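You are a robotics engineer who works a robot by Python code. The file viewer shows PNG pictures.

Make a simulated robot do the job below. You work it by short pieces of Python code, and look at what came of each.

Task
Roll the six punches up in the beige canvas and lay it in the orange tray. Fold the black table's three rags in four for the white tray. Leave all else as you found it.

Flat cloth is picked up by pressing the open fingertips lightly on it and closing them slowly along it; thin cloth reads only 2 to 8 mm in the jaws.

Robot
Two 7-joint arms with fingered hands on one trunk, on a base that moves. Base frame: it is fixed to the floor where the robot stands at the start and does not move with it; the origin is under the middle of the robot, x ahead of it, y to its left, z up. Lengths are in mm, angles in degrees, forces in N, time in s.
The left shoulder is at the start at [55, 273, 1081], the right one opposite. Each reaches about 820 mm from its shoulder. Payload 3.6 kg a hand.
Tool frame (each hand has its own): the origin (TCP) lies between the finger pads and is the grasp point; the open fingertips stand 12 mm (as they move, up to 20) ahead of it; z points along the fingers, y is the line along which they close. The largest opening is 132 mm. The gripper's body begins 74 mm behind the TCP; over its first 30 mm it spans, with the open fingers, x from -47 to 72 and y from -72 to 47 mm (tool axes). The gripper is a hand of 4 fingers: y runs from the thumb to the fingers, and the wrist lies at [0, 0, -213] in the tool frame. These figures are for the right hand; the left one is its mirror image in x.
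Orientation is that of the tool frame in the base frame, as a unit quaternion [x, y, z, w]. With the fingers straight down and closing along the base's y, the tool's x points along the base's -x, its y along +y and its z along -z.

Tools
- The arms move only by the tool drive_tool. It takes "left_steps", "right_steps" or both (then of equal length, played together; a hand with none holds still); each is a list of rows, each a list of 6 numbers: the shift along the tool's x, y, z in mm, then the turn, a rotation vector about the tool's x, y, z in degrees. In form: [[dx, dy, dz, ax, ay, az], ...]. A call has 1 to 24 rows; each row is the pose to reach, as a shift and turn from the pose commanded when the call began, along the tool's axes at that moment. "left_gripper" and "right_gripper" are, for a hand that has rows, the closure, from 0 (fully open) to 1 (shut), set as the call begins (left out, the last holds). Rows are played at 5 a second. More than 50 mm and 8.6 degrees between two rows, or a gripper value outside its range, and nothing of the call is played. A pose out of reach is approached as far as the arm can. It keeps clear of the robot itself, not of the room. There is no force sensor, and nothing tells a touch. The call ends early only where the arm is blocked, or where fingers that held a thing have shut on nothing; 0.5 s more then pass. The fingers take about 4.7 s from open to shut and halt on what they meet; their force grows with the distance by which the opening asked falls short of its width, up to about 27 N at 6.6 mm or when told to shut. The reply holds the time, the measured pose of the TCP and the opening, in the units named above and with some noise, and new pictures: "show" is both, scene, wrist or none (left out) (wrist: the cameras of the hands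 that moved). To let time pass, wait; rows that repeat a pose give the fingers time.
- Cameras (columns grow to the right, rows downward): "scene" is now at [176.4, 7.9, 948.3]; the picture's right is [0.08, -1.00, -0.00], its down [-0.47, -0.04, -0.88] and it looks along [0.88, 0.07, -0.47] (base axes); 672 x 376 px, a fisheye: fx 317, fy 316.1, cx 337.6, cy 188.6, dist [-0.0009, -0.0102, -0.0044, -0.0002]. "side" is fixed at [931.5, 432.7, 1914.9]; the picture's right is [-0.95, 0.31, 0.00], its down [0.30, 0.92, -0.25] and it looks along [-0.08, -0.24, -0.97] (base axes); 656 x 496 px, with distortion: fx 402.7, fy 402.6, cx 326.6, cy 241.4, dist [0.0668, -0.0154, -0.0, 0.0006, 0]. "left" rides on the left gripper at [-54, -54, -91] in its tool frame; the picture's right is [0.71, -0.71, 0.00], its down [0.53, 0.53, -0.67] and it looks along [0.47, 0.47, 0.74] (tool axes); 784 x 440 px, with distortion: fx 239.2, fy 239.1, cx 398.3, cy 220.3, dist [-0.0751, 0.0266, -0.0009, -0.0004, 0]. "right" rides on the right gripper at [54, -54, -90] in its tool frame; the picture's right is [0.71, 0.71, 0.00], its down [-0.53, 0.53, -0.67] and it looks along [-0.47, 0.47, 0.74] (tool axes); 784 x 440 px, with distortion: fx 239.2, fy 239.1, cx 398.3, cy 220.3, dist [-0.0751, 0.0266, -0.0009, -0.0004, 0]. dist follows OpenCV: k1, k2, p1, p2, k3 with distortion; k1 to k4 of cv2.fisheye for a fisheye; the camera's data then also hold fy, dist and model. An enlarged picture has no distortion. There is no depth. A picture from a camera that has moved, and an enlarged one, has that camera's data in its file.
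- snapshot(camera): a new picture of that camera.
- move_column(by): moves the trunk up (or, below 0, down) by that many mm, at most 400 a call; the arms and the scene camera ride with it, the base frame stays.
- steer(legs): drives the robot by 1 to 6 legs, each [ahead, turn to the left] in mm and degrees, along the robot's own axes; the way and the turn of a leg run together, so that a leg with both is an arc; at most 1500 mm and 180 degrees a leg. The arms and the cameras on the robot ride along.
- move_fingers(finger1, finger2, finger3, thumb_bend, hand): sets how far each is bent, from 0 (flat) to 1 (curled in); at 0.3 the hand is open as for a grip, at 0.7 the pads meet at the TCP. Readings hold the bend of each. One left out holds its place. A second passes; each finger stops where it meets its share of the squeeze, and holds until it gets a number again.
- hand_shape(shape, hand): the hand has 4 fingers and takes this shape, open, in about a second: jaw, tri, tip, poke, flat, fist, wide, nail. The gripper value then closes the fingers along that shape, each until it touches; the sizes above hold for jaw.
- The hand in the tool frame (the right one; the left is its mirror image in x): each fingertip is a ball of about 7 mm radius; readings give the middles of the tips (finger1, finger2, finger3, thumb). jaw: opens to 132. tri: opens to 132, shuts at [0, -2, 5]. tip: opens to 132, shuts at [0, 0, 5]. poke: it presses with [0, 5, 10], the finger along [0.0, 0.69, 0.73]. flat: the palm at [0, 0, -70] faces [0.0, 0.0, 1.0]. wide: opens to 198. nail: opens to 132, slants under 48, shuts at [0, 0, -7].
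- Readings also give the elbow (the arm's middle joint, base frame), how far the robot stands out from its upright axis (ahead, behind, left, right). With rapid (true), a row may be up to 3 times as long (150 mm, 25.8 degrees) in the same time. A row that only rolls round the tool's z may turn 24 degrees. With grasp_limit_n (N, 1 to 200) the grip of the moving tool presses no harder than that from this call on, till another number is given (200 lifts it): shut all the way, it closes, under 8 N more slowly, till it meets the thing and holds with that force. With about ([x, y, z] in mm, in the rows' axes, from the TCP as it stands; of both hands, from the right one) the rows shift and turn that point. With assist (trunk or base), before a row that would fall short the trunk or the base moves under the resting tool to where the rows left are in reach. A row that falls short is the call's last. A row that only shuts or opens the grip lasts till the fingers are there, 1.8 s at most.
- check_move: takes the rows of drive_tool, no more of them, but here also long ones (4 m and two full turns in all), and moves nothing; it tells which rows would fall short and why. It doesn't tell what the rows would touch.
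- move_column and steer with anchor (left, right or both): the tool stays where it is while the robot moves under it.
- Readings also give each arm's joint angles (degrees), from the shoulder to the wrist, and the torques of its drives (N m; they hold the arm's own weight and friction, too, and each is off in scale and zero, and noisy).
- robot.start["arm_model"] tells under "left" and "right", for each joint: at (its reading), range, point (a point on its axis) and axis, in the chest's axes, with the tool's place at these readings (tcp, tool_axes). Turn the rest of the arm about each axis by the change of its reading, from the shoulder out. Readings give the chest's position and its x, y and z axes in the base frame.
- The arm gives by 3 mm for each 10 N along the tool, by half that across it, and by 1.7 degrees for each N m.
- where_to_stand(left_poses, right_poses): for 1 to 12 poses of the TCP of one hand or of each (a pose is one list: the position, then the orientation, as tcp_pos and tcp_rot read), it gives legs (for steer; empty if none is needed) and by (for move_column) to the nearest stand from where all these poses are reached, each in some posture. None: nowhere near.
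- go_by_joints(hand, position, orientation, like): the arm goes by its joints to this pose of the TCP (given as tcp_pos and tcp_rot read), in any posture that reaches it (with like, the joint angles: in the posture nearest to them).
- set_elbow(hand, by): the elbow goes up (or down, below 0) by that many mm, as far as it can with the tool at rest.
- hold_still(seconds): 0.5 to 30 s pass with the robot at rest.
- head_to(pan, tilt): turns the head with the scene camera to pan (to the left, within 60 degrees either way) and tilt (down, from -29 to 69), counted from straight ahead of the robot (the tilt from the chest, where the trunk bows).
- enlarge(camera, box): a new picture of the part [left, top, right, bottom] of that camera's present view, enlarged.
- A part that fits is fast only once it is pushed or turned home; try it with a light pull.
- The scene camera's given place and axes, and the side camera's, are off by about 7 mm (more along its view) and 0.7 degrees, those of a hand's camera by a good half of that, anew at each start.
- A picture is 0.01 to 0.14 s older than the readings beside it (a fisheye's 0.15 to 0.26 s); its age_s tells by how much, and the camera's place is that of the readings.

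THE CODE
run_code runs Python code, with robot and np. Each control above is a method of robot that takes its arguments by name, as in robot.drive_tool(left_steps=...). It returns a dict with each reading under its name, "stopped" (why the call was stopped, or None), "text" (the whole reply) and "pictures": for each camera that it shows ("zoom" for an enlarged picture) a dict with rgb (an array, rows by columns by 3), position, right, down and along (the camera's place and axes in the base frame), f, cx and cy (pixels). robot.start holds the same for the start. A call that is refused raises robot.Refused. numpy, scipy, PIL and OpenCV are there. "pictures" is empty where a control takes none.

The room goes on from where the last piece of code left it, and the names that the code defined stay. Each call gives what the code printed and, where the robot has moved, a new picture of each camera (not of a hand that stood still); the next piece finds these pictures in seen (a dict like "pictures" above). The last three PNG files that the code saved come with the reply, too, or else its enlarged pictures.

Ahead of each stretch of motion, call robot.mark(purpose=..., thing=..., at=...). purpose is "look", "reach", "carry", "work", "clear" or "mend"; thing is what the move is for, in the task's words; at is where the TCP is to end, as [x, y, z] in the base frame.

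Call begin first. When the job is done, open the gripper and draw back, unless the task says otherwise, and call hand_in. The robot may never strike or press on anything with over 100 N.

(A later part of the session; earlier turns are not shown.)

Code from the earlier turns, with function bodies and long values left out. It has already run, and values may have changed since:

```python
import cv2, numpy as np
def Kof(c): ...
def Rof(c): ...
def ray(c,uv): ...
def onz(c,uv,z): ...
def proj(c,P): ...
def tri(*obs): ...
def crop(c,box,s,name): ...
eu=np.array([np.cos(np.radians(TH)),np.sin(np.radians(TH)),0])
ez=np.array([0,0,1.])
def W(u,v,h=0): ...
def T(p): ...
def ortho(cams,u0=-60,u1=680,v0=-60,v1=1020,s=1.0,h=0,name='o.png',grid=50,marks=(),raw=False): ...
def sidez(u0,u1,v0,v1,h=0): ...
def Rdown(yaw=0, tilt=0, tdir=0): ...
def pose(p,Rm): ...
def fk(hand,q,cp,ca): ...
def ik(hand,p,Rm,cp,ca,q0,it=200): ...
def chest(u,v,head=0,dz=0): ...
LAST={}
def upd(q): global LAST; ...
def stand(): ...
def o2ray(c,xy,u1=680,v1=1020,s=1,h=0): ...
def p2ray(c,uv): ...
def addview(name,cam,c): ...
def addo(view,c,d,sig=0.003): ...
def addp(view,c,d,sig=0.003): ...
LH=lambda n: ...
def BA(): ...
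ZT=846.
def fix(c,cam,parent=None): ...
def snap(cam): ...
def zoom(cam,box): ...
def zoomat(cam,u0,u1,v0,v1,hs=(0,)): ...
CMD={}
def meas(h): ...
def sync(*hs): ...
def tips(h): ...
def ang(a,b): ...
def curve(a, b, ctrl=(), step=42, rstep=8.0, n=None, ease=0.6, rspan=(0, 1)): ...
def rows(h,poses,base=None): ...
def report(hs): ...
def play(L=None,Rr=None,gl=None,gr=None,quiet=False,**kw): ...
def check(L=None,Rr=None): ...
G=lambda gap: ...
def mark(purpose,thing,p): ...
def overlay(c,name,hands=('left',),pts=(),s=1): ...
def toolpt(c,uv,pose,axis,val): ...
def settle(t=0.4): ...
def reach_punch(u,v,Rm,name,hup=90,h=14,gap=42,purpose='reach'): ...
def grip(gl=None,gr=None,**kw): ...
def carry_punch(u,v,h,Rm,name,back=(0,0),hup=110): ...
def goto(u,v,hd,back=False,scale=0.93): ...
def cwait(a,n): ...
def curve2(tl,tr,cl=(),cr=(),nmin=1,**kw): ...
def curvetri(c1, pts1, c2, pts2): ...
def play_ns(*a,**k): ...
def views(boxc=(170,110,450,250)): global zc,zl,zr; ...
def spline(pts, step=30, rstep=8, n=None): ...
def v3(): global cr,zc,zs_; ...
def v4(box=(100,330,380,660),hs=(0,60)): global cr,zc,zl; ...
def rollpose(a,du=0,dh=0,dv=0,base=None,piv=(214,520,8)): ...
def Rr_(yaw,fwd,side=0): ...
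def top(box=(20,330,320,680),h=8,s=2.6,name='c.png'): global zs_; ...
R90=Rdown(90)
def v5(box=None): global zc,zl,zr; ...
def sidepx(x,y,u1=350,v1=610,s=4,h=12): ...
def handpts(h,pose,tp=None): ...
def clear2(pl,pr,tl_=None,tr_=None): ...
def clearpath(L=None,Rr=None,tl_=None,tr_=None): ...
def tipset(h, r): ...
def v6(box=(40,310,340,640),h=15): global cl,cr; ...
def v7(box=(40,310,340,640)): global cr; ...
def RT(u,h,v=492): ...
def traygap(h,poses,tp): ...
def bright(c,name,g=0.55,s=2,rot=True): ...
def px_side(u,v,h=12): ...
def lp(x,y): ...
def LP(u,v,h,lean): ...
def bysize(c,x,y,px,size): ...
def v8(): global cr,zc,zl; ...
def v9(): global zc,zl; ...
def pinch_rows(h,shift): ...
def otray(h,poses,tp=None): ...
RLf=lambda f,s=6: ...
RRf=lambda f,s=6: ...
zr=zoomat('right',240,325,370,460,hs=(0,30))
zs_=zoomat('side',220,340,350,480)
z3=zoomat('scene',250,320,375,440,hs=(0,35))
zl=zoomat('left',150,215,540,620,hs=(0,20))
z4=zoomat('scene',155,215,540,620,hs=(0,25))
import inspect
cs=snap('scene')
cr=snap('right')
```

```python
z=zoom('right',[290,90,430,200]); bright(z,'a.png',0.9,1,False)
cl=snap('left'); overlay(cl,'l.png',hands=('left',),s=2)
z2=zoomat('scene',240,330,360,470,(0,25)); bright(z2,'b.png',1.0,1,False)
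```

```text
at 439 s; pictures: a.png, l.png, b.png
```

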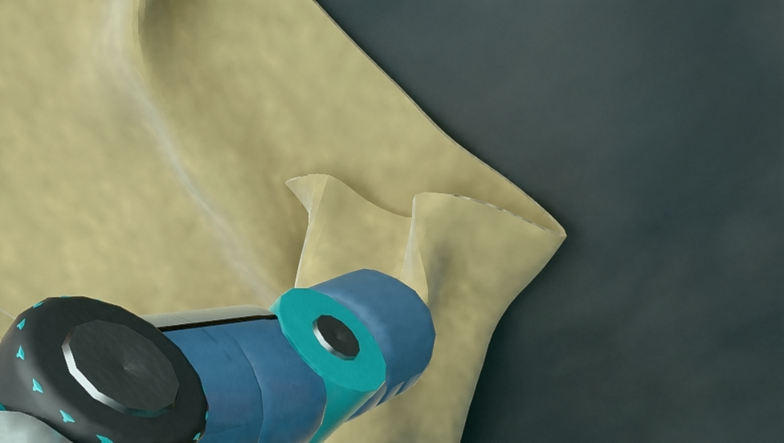

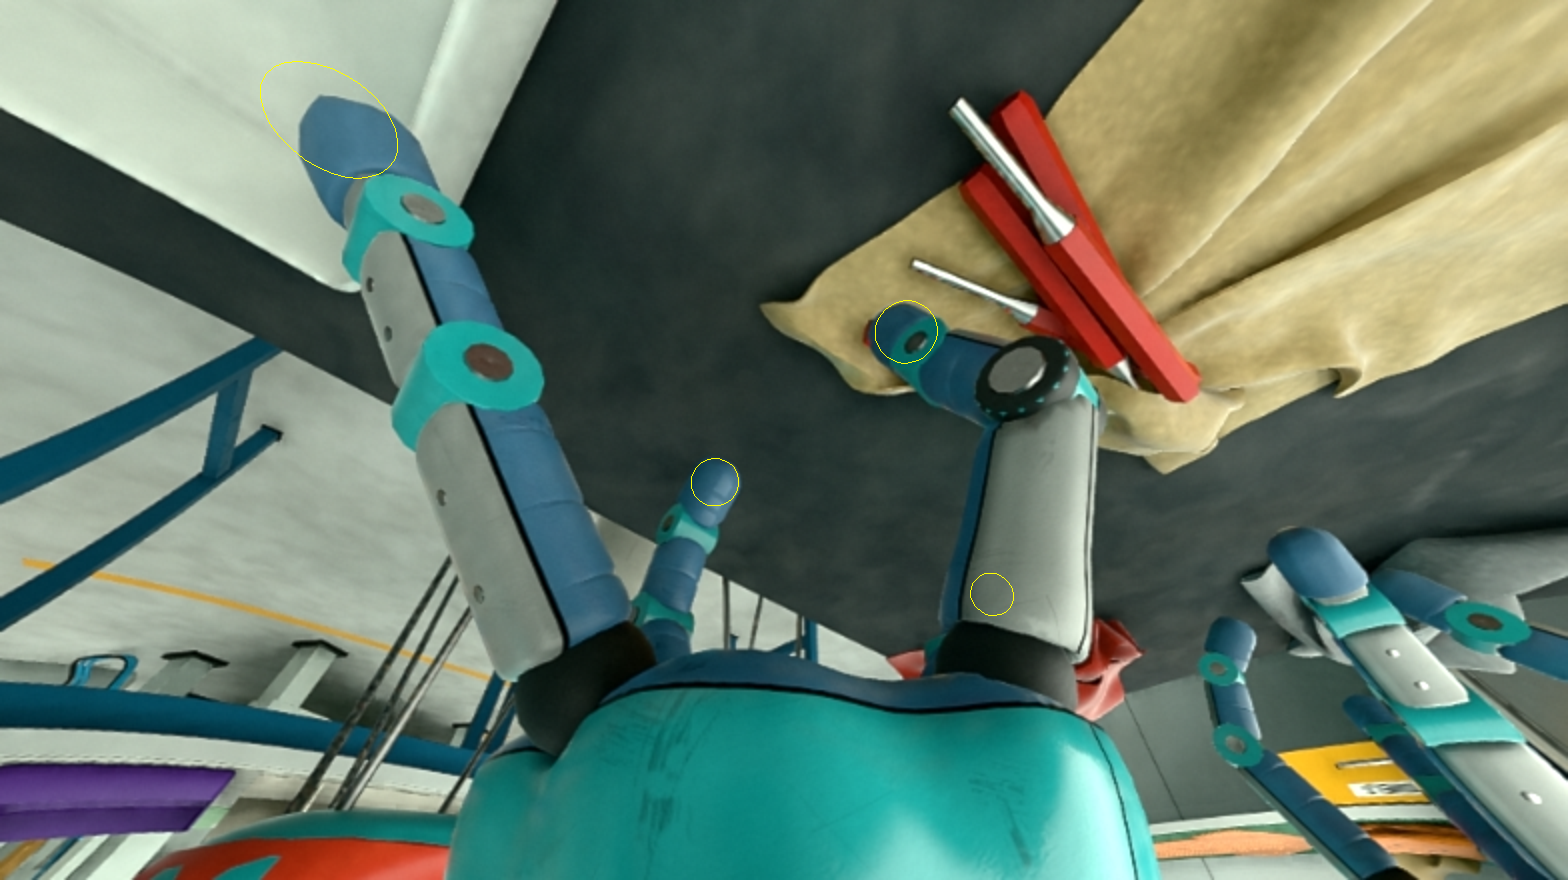

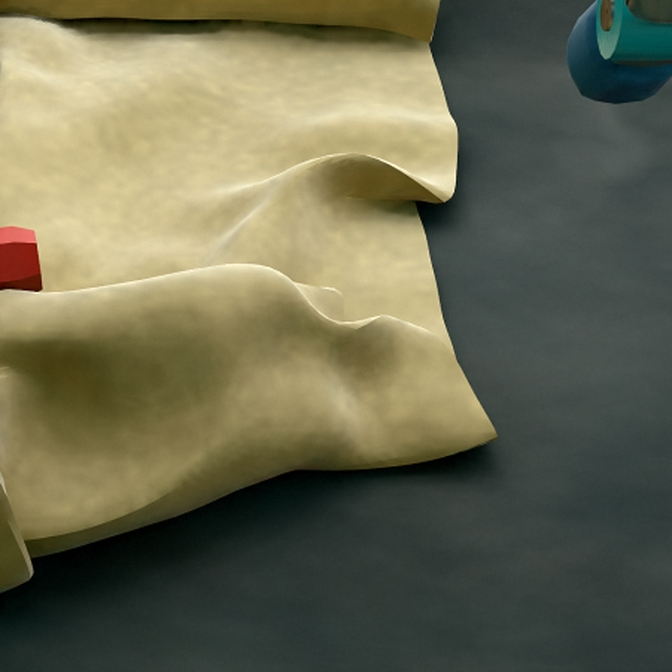

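```python
ortho([cl],130,300,500,660,5,7,'a.png',10,marks=[(155,583),(216,583)])
ortho([cr],230,360,350,470,6,14,'b.png',10,marks=[(277,414),(319,414)])
```

```text
at 439 s; pictures: a.png, b.png
```

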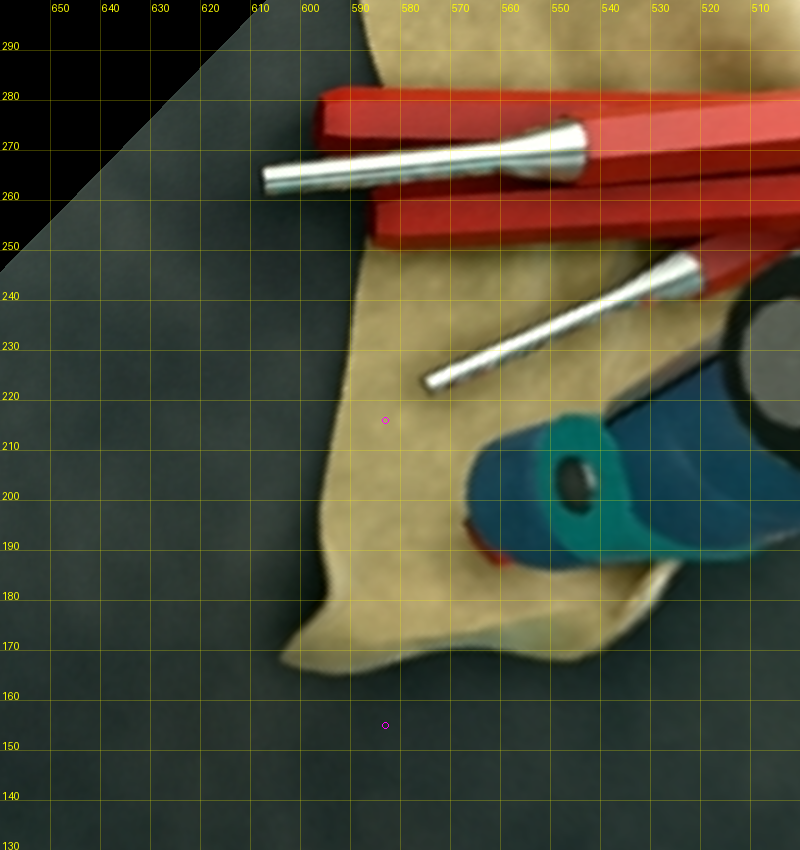

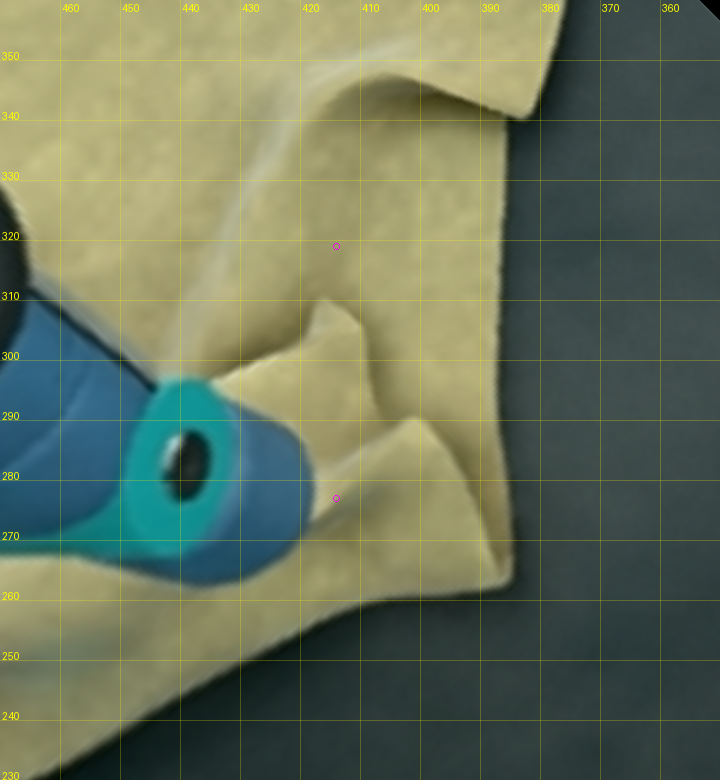

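```python
Rr1=Rdown(110,5,110)
pl=W(185.5,583,13.7); pr=W(294,413,19.5)
print(CMD['left'], CMD['right'])
import inspect
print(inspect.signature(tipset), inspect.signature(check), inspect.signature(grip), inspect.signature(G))
for nm,Rx,p in (('R',Rr1,pr),):
    for t in ([96,0,-9],[0,29,5],[-96,0,-9],[0,-29,5]):
        print(nm,t,np.round(T(p+Rx.apply(t)),1))
print(G(47),G(44))
r=pinch_rows('left',10)
print(type(r),len(r)); print(r[:2])
```

```text
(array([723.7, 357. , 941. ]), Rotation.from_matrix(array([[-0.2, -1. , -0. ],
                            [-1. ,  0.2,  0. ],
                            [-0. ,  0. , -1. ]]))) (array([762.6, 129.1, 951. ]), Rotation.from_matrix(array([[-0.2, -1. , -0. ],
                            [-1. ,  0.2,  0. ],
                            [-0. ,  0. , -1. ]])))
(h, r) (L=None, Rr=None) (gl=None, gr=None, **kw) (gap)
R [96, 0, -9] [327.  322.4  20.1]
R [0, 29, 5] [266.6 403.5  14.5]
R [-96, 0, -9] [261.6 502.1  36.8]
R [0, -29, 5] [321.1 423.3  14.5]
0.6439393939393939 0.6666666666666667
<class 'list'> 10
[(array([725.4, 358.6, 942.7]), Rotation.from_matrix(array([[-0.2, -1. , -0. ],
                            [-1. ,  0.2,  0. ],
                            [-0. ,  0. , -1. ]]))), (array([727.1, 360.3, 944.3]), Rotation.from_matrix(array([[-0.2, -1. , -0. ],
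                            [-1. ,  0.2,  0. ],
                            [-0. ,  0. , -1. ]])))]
at 439 s; pictures: none, as the robot has not moved
```

```python
mark('reach','beige canvas (near corners)',pl)
L,Rr=curve2((pl,R90),(pr,Rr1),cl=[W(185.5,583,70)],cr=[W(294,413,80)],nmin=6)
print(clearpath(L,Rr)); print(check(L,Rr))
play(L,Rr,G(47),G(44))
report(['left','right'])
cl=snap('left'); cr=snap('right')
bright(zoom('left',[330,130,560,290]),'a.png',0.8,1,False)
bright(zoom('right',[240,120,470,280]),'b.png',0.8,1,False)
```

```text
[73, 72, 71, 68, 64, 59]
every row is in reach
left fingertips at the last pose, as now bent (base frame): [[740.0, 436.0, 870.0], [686.0, 348.0, 854.0], [701.0, 248.0, 867.0], [755.0, 334.0, 855.0]]
right fingertips at the last pose, as now bent (base frame): [[805.0, 55.0, 866.0], [765.0, 148.0, 859.0], [779.0, 245.0, 882.0], [818.0, 155.0, 860.0]]
None
left tcp [186.  583.5  17. ] err [0.5 0.5 3.3] rot err 0.5 gap 48.8 tip h [24.8 11.4 21.  12.3] q [  59.   37.  -72.  107. -114.   86.   80.]
right tcp [293.3 412.8  19.2] err [-0.7 -0.2 -0.3] rot err 0.4 gap 44.0 tip h [20.4 14.7 37.1 14.7] q [ 77.  22. -85.  70. -92.  70.  42.]
left tcp [186.  583.5  17. ] err [0.5 0.5 3.3] rot err 0.5 gap 48.8 tip h [24.8 11.4 21.  12.3] q [  59.   37.  -72.  107. -114.   86.   80.]
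right tcp [293.3 412.8  19.2] err [-0.7 -0.2 -0.3] rot err 0.4 gap 44.0 tip h [20.4 14.7 37.1 14.7] q [ 77.  22. -85.  70. -92.  70.  42.]
at 441 s; pictures: scene, right, left, side, a.png, b.png
```

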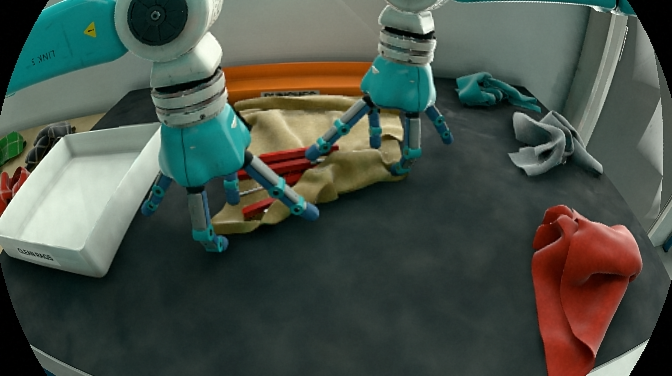

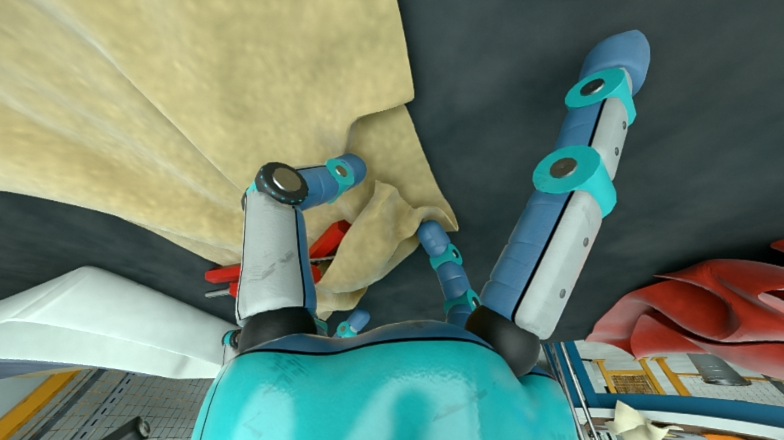

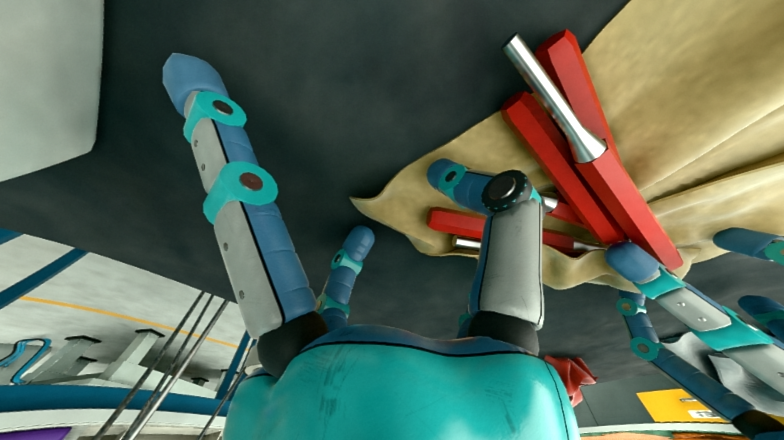

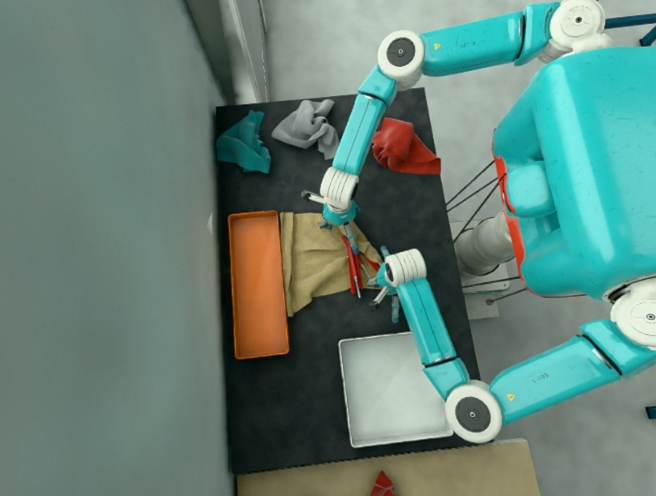

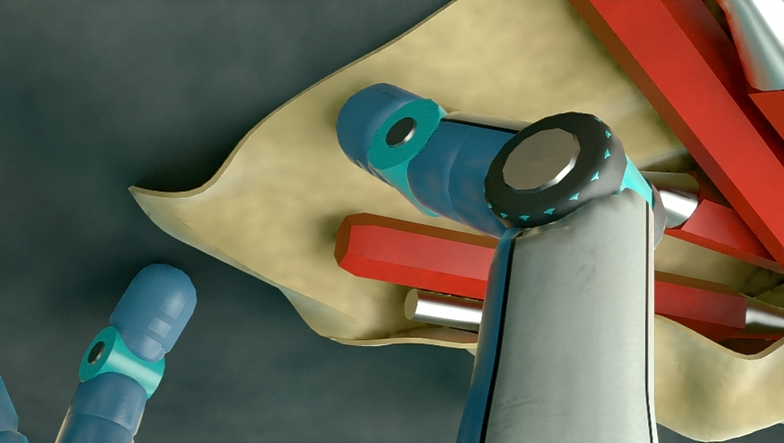

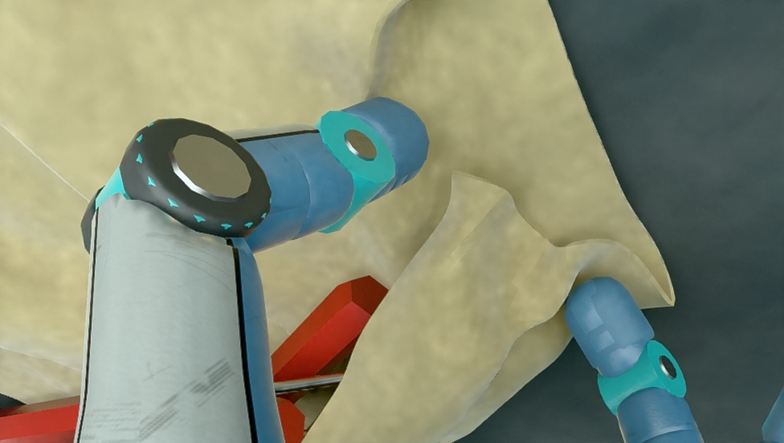

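```python
mark('reach','beige canvas (near corners)',pl+10*eu)
q=robot.move_fingers(finger2=0.85,thumb_bend=0.85,hand='right'); upd(q)
play(pinch_rows('left',9*eu),None,1.0,None)
report(['left','right'])
print(LAST['text'][-900:] if isinstance(LAST,dict) and 'text' in LAST else '')
bright(zoom('left',[330,130,560,290]),'a.png',0.8,1,False)
bright(zoom('right',[240,120,470,280]),'b.png',0.8,1,False)
```

```text
left tcp [194.1 583.4  16.8] err [-0.4  0.4  3.1] rot err 0.4 gap 8.4 tip h [15.  16.4 15.4 12.2] q [  60.   37.  -72.  105. -114.   86.   79.]
left tcp [194.1 583.4  16.8] err [-0.4  0.4  3.1] rot err 0.4 gap 8.4 tip h [15.  16.4 15.4 12.2] q [  60.   37.  -72.  105. -114.   86.   79.]
right tcp [293.8 412.8  18.9] err [-0.2 -0.2 -0.6] rot err 0.4 gap 81.6 tip h [20.4 19.1 38.4 22.5] q [ 77.  22. -85.  70. -92.  70.  42.]
3.5, 85.9, 78.9]
left_joint torques: [13.94, 4.11, 4.54, 1.07, -0.28, -0.21, 0.15]
left_elbow: [704.0, 625.9, 1107.9]
right_tcp_pos: [791.6, 151.3, 864.9]
right_tcp_rot: [0.752, -0.657, -0.032, -0.029]
right_finger_gap: 81.6
right_shape: fingers
right_bend: [0.05, 0.7, 0.0, 0.77]
right_fingertips: [[96.2, -0.5, -9.8], [-0.5, 12.1, -0.2], [-98.2, -0.4, -11.1], [0.0, 4.2, -3.6]]
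right_joint angles: [77.3, 22.2, -85.1, 69.5, -92.3, 69.9, 41.8]
right_joint torques: [15.37, 3.53, 4.37, -0.41, 0.13, -0.19, 0.17]
right_elbow: [595.9, -61.0, 1164.0]
left joints allow a turn about the tool's z of: [260.0, -110.0]
trunk travel left (down, up): [-493.0, 183.0]
robot x, y, heading: [324.6, 303.9, -12.4]
stands out: [590.0, 260.0, 460.0, 370.0]
chest position: [323.2, 302.8, 1215.6]
chest axes: [[0.9764, -0.2158, -0.0117], [0.2158, 0.9764, 0.0], [0.0114, -0.0025, 0.9999]]
head pan, tilt: [-0.1, 42.0]
at 445 s; pictures: scene, right, left, side, a.png, b.png
```

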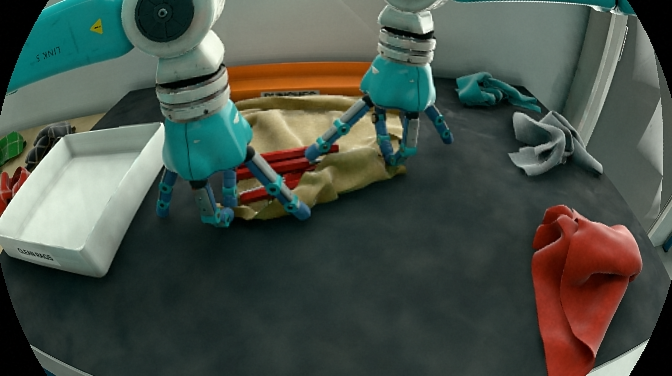

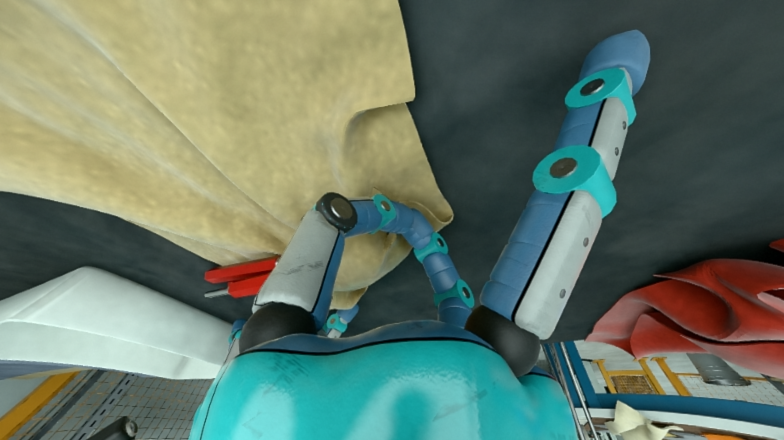

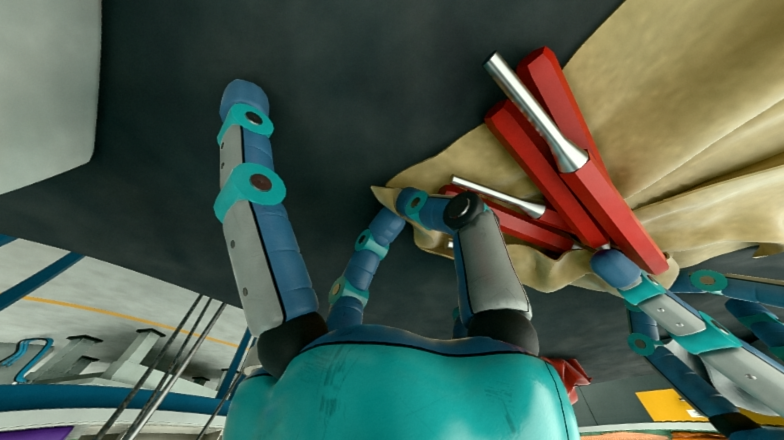

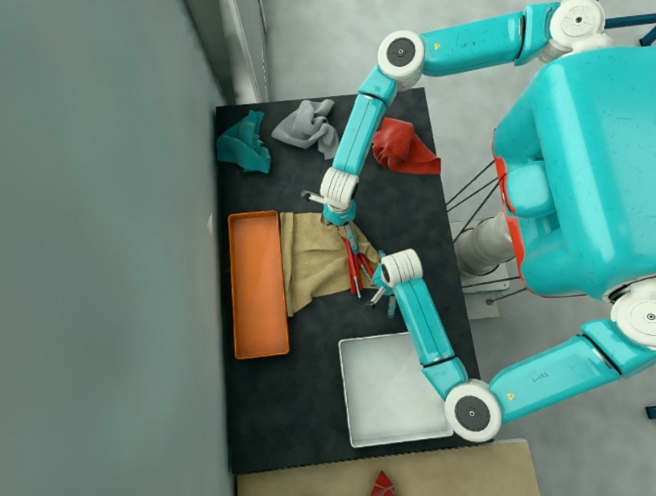

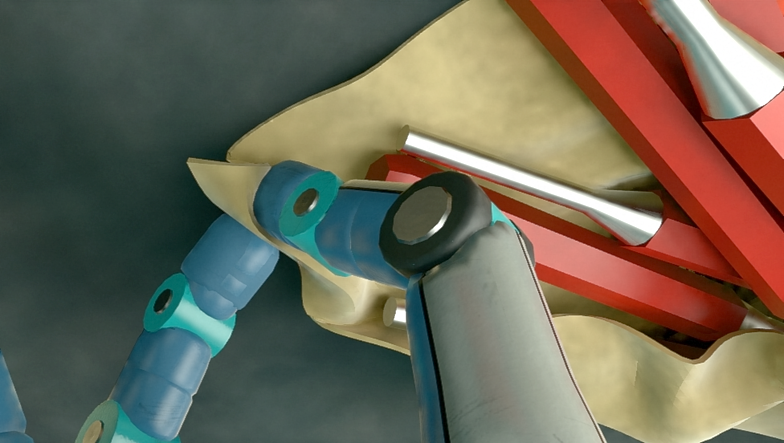

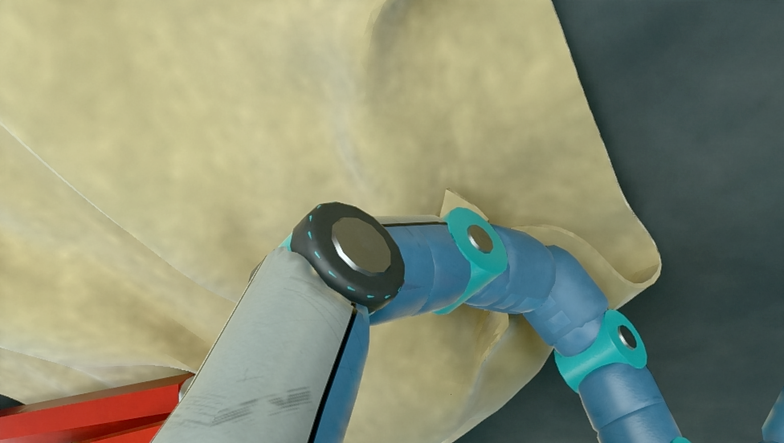

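```python
bright(zoomat('scene',260,330,370,460,(0,45)),'a.png',0.9,1,False)
bright(zoomat('left',260,330,380,450,(0,40)),'b.png',0.8,1,False)
bright(zoomat('scene',160,230,540,620,(0,40)),'c.png',0.9,1,False)
```

```text
at 445 s; pictures: a.png, b.png, c.png
```

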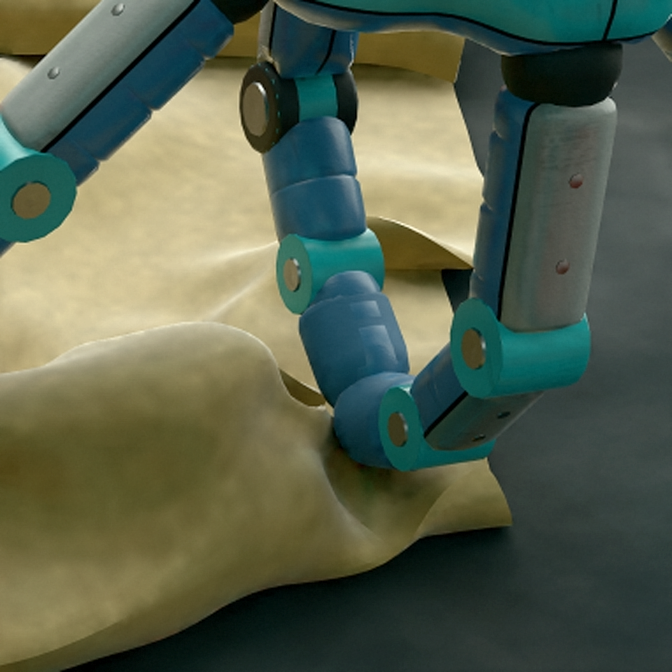

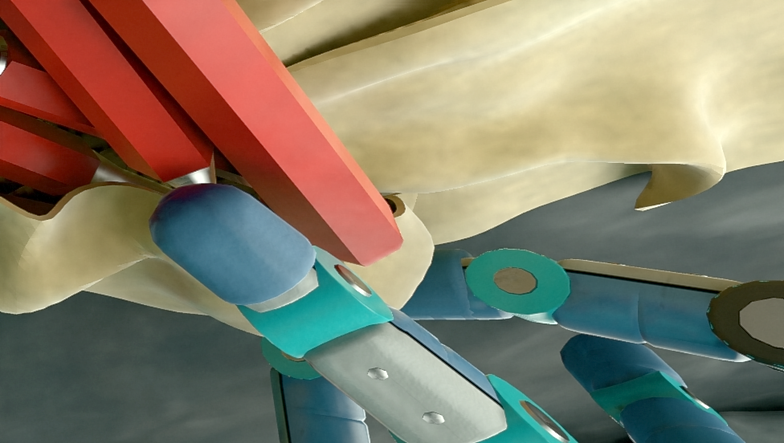

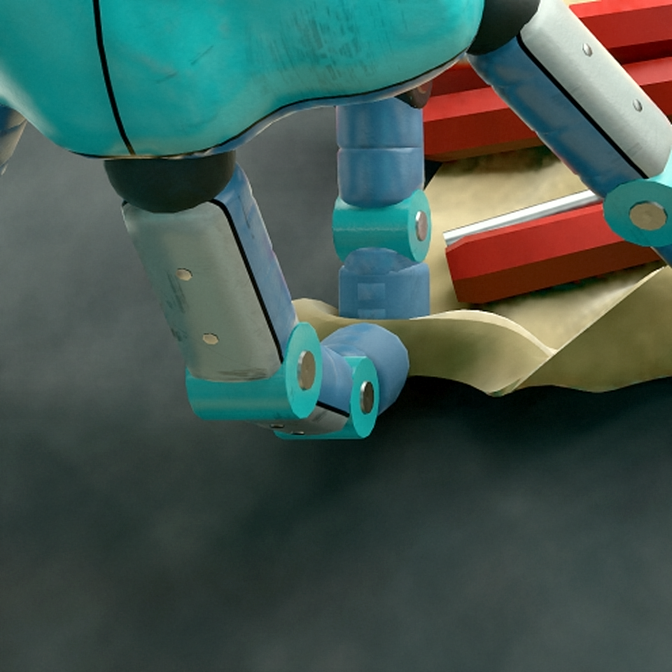

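```python
mark('mend','beige canvas (near right corner)',pr+10*ez)
play(None,[(pr+5*ez,Rr1),(pr+10*ez,Rr1)]+[(pr+10*ez,Rr1)]*4,None,G(46))
report(['left','right'])
print(LAST['right_shape'],LAST['right_fingertips'])
bright(zoom('right',[240,120,470,280]),'b.png',0.8,1,False)
bright(zoomat('scene',260,330,370,460,(0,45)),'a.png',0.9,1,False)
```

```text
right tcp [293.5 412.5  28.7] err [-0.5 -0.5 -0.8] rot err 0.4 gap 45.6 tip h [30.2 23.  47.6 24.1] q [ 78.  23. -85.  71. -92.  71.  42.]
left tcp [193.4 583.2  16.7] err [-1.1  0.2  3. ] rot err 0.3 gap 9.6 tip h [11.9 15.4 15.2 12.9] q [  60.   37.  -72.  105. -114.   86.   79.]
right tcp [293.5 412.5  28.7] err [-0.5 -0.5 -0.8] rot err 0.4 gap 45.6 tip h [30.2 23.  47.6 24.1] q [ 78.  23. -85.  71. -92.  71.  42.]
tip [[96.2, -0.5, -9.8], [-0.1, 28.8, 5.7], [-96.8, 0.1, -10.6], [-0.2, -29.1, 4.7]]
at 447 s; pictures: scene, right, side, b.png, a.png
```

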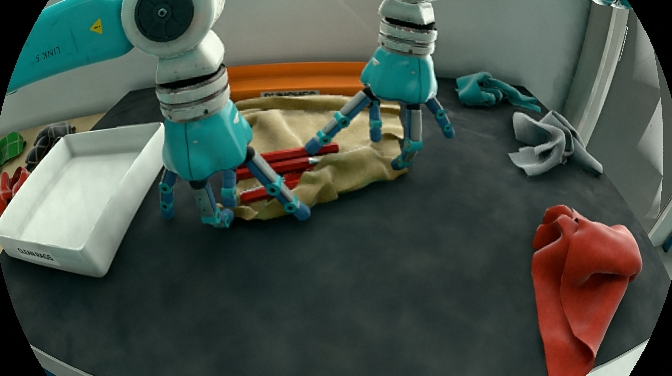

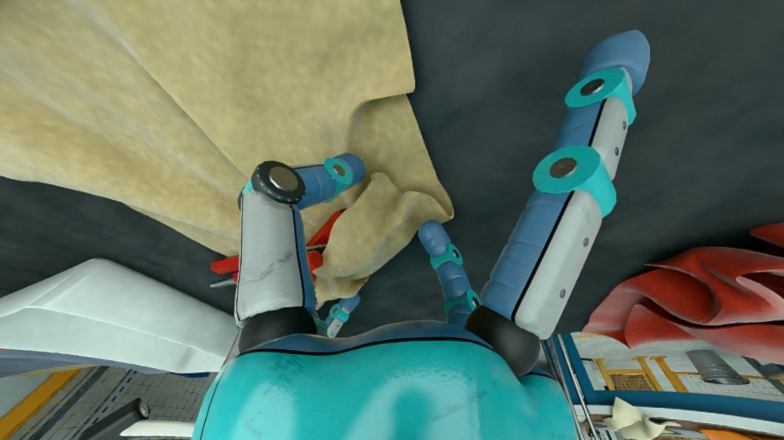

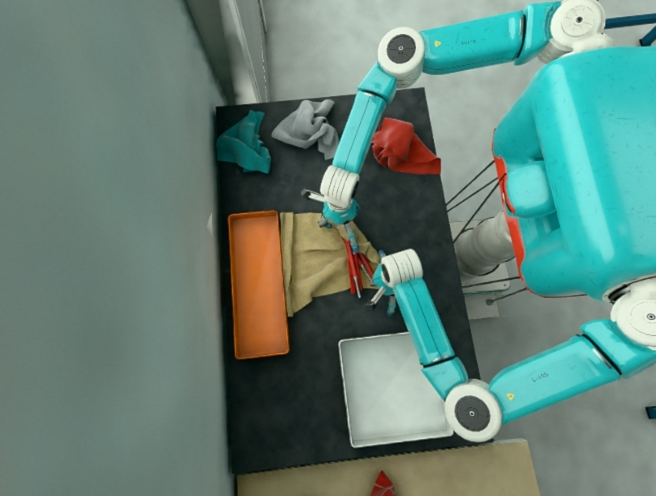

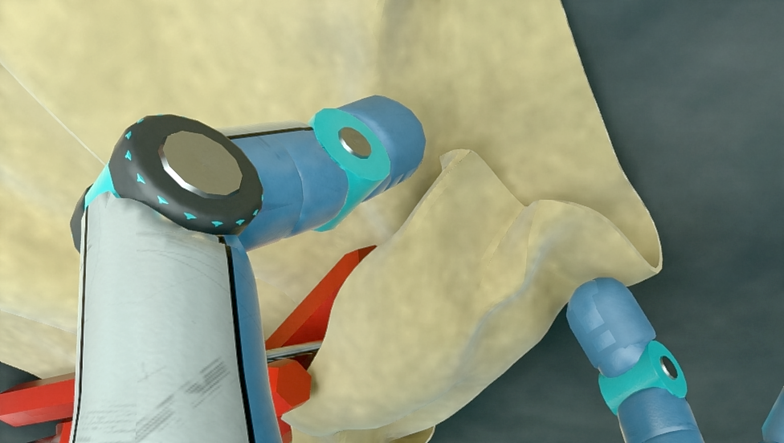

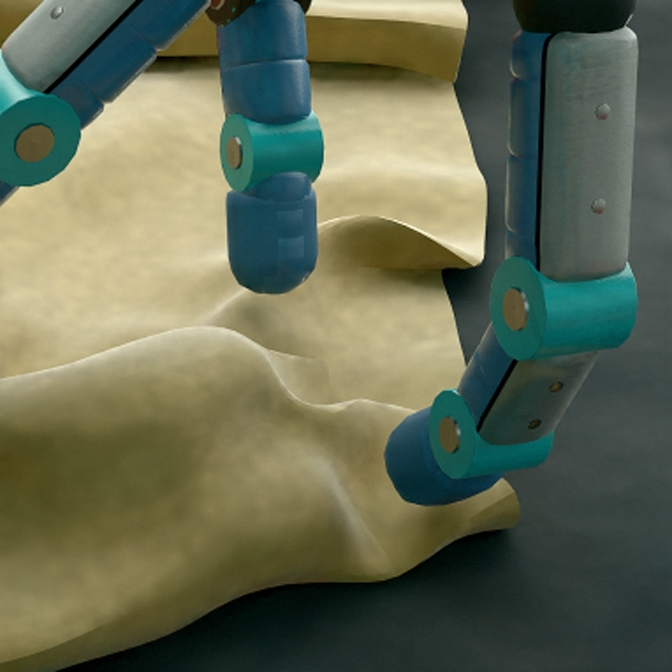

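```python
pr=W(296,417,16.5)
mark('mend','beige canvas (near right corner)',pr)
play(None,[(pr+6*ez,Rr1),(pr,Rr1),(pr,Rr1)],None,None)
play(None,[(pr,Rr1)]*8,None,1.0)
report(['left','right'])
print(LAST['right_shape'],LAST['right_fingertips'])
bright(zoom('right',[240,120,470,280]),'b.png',0.8,1,False)
bright(zoomat('scene',260,330,370,460,(0,45)),'a.png',0.9,1,False)
```

```text
right tcp [295.1 417.1  17.8] err [-0.9  0.1  1.3] rot err 0.5 gap 46.4 tip h [18.9 13.  37.2 13.2] q [ 77.  21. -85.  68. -92.  70.  41.]
right tcp [295.6 416.6  17.9] err [-0.4 -0.4  1.4] rot err 0.4 gap 12.0 tip h [ 8.5 16.2 23.7 15.5] q [ 77.  21. -85.  68. -92.  70.  41.]
left tcp [193.  583.1  16.6] err [-1.5  0.1  2.9] rot err 0.3 gap 9.6 tip h [11.8 15.3 15.1 12.8] q [  60.   37.  -72.  105. -114.   86.   79.]
right tcp [295.6 416.6  17.9] err [-0.4 -0.4  1.4] rot err 0.4 gap 12.0 tip h [ 8.5 16.2 23.7 15.5] q [ 77.  21. -85.  68. -92.  70.  41.]
tip [[79.7, -0.1, 2.4], [-0.3, 15.0, 1.7], [-80.9, 0.2, 1.3], [0.2, 1.9, 2.4]]
at 452 s; pictures: scene, right, side, b.png, a.png
```

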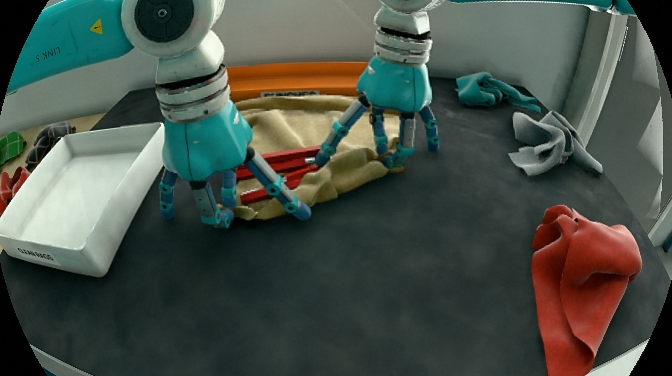

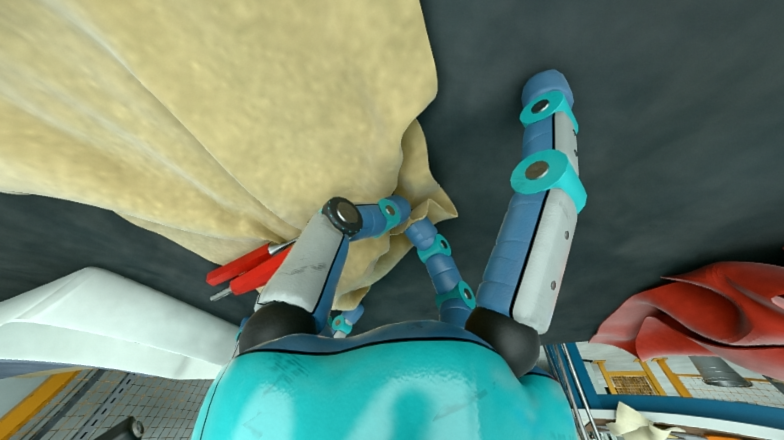

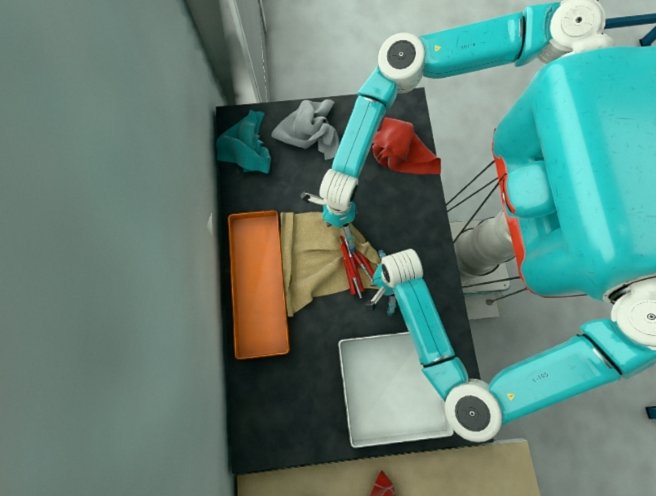

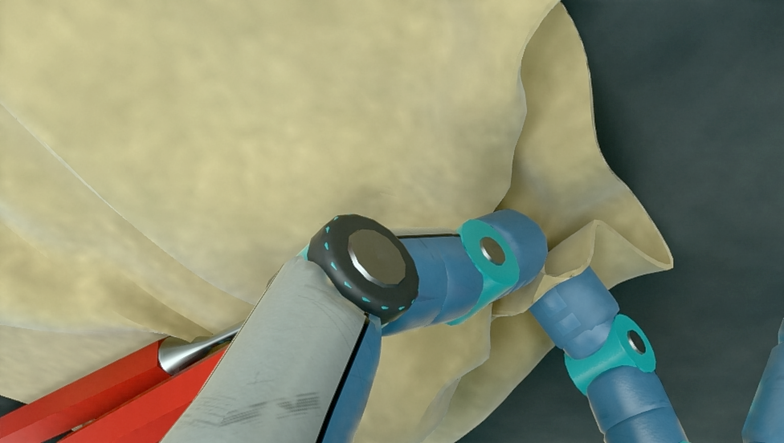

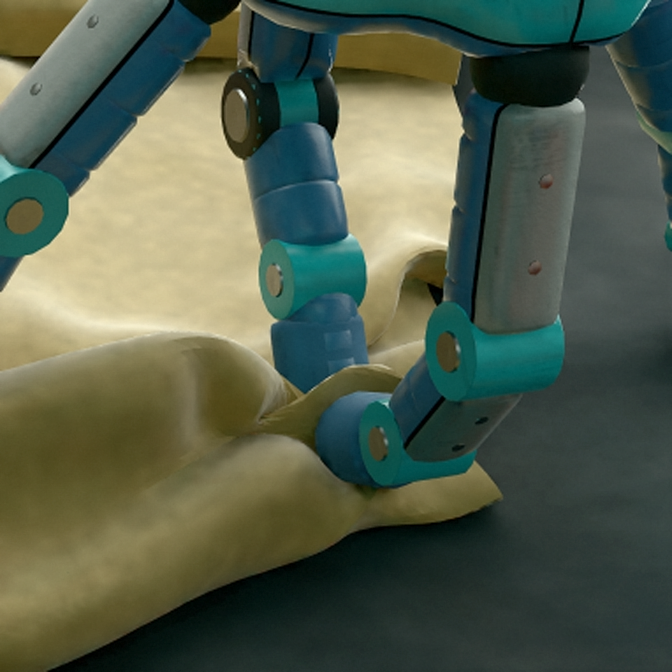

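```python
tl=(W(183,594,42),R90); tr=(W(255,392,58),Rdown(100,3,100))
mark('work','beige canvas (pull the near end out)',tr[0])
L,Rr=curve2(tl,tr,cl=[W(194,584,35)],cr=[W(294,414,52)],nmin=7)
print(clearpath(L,Rr))
play_ns(L,Rr)
report(['left','right'])
print(LAST['right_fingertips'],LAST['left_fingertips'])
bright(zoom('right',[240,120,470,280]),'b.png',0.8,1,False)
bright(zoom('left',[330,130,560,290]),'a.png',0.8,1,False)
cs=snap('scene'); bright(cs,'s.png',0.7,2,False)
```

```text
[59, 59, 58, 57, 56, 57, 58]
left tcp [183.1 593.9  41.8] err [ 0.1 -0.1 -0.2] rot err 0.3 gap 8.8 tip h [37.  40.4 39.9 37.1] q [  61.   40.  -70.  111. -111.   88.   81.]
right tcp [255.3 391.4  56.4] err [ 0.3 -0.6 -1.6] rot err 0.5 gap 12.0 tip h [48.7 54.7 56.1 54. ] q [ 80.  31. -85.  88. -94.  73.  63.]
left tcp [183.1 593.9  41.8] err [ 0.1 -0.1 -0.2] rot err 0.3 gap 8.8 tip h [37.  40.4 39.9 37.1] q [  61.   40.  -70.  111. -111.   88.   81.]
right tcp [255.3 391.4  56.4] err [ 0.3 -0.6 -1.6] rot err 0.5 gap 12.0 tip h [48.7 54.7 56.1 54. ] q [ 80.  31. -85.  88. -94.  73.  63.]
[[75.4, -0.9, 4.1], [-0.3, 15.0, 1.7], [-75.2, 0.0, 3.9], [0.2, 1.9, 2.4]] [[-74.3, -0.3, 4.6], [-0.7, 2.9, 1.4], [82.1, 0.4, 2.1], [0.3, -7.6, 4.7]]
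at 453 s; pictures: scene, right, left, side, b.png, a.png, s.png
```

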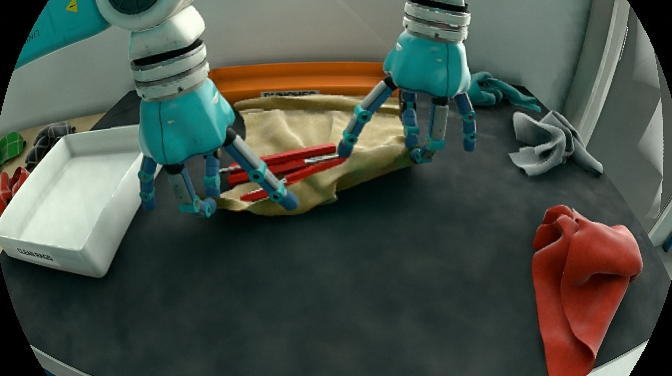

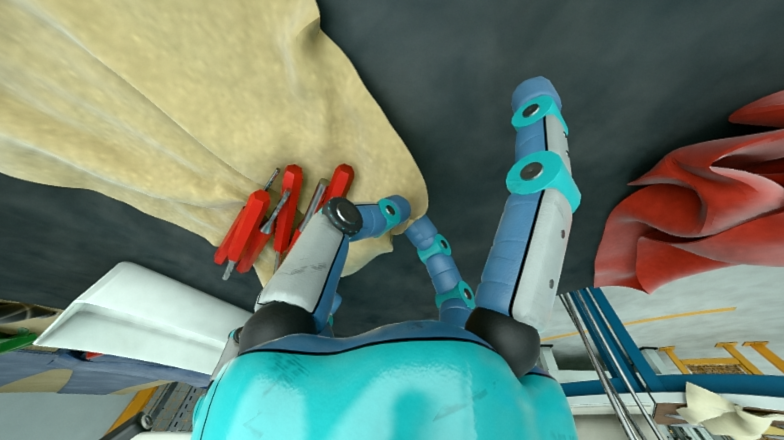

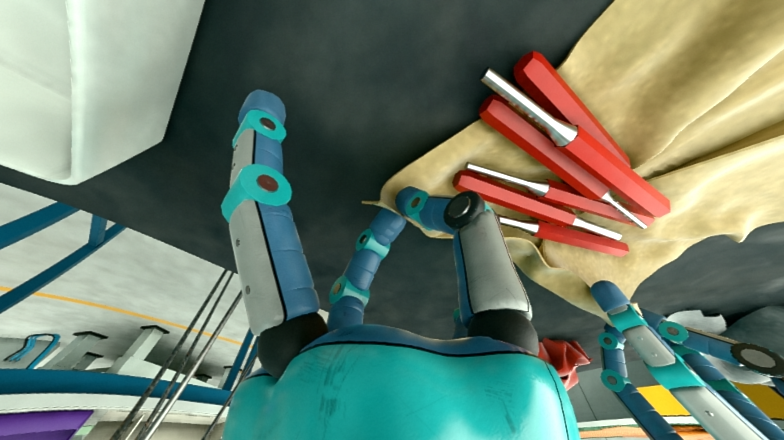

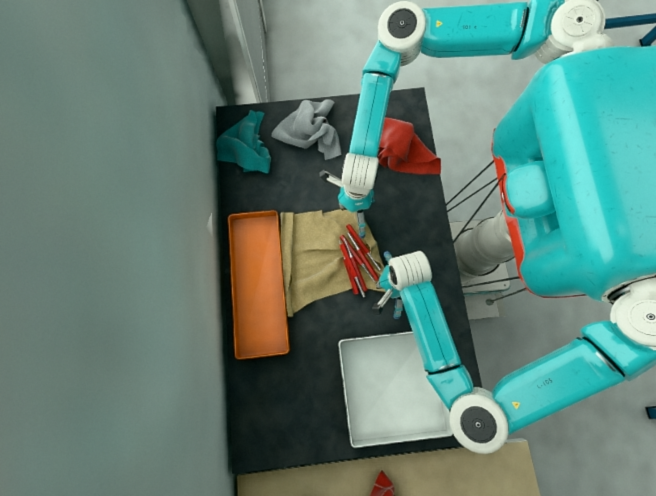

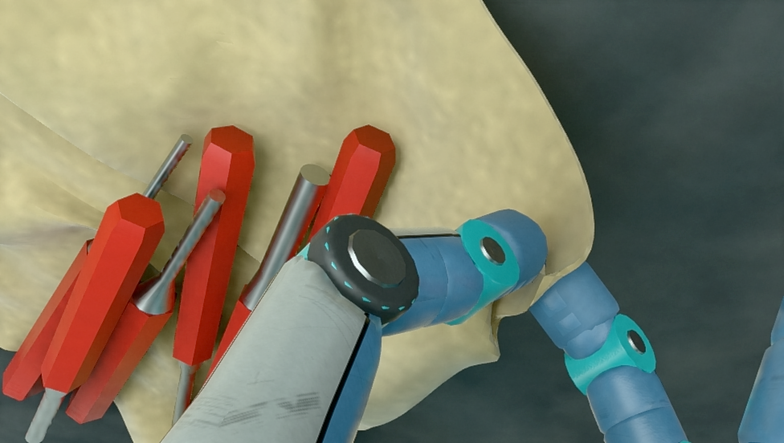

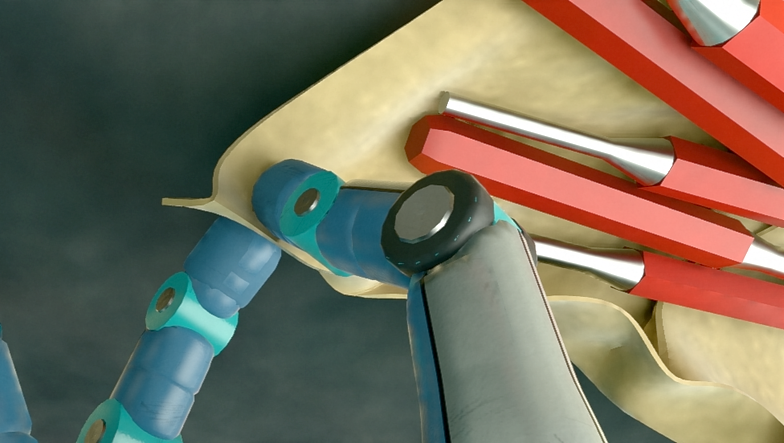

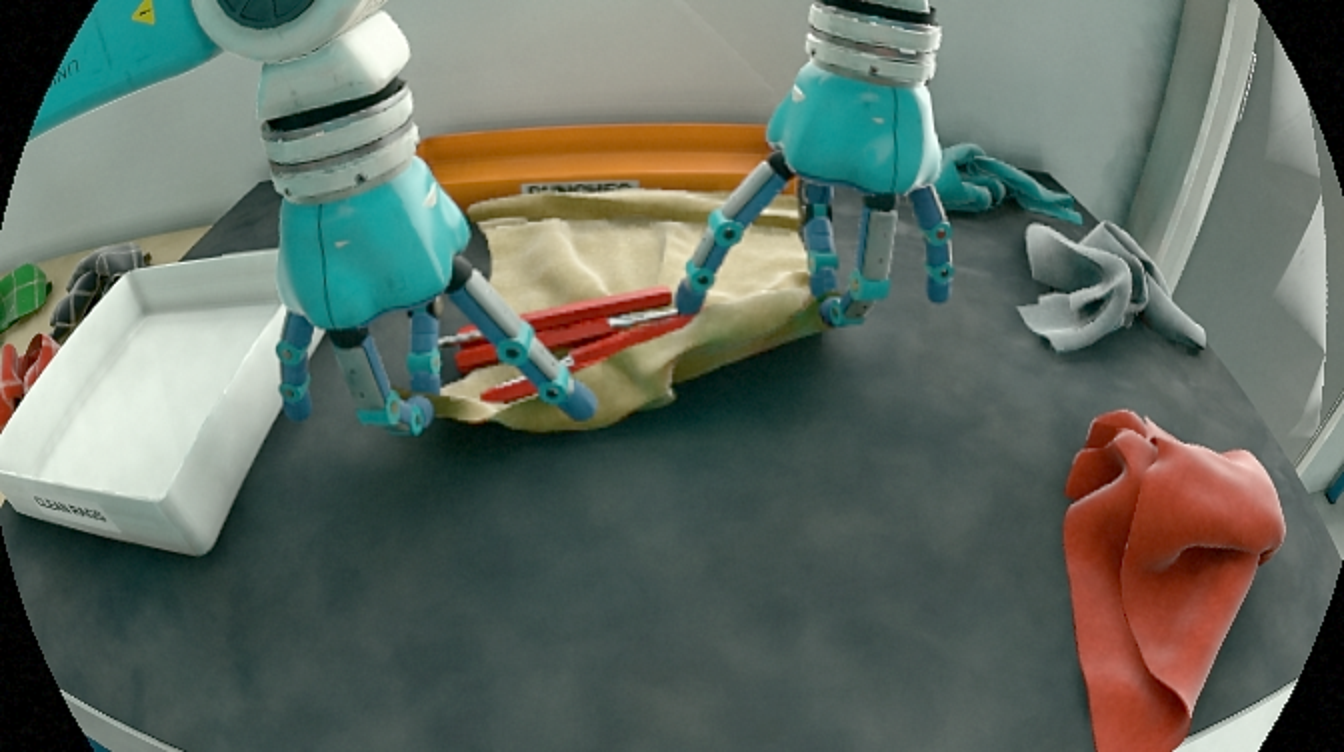

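```python
top(box=(120,480,320,680),h=8,s=2.7,name='c.png')
bright(zoomat('scene',170,290,380,620,(0,50)),'a.png',0.9,1,False)
```

```text
at 453 s; pictures: c.png, a.png
```

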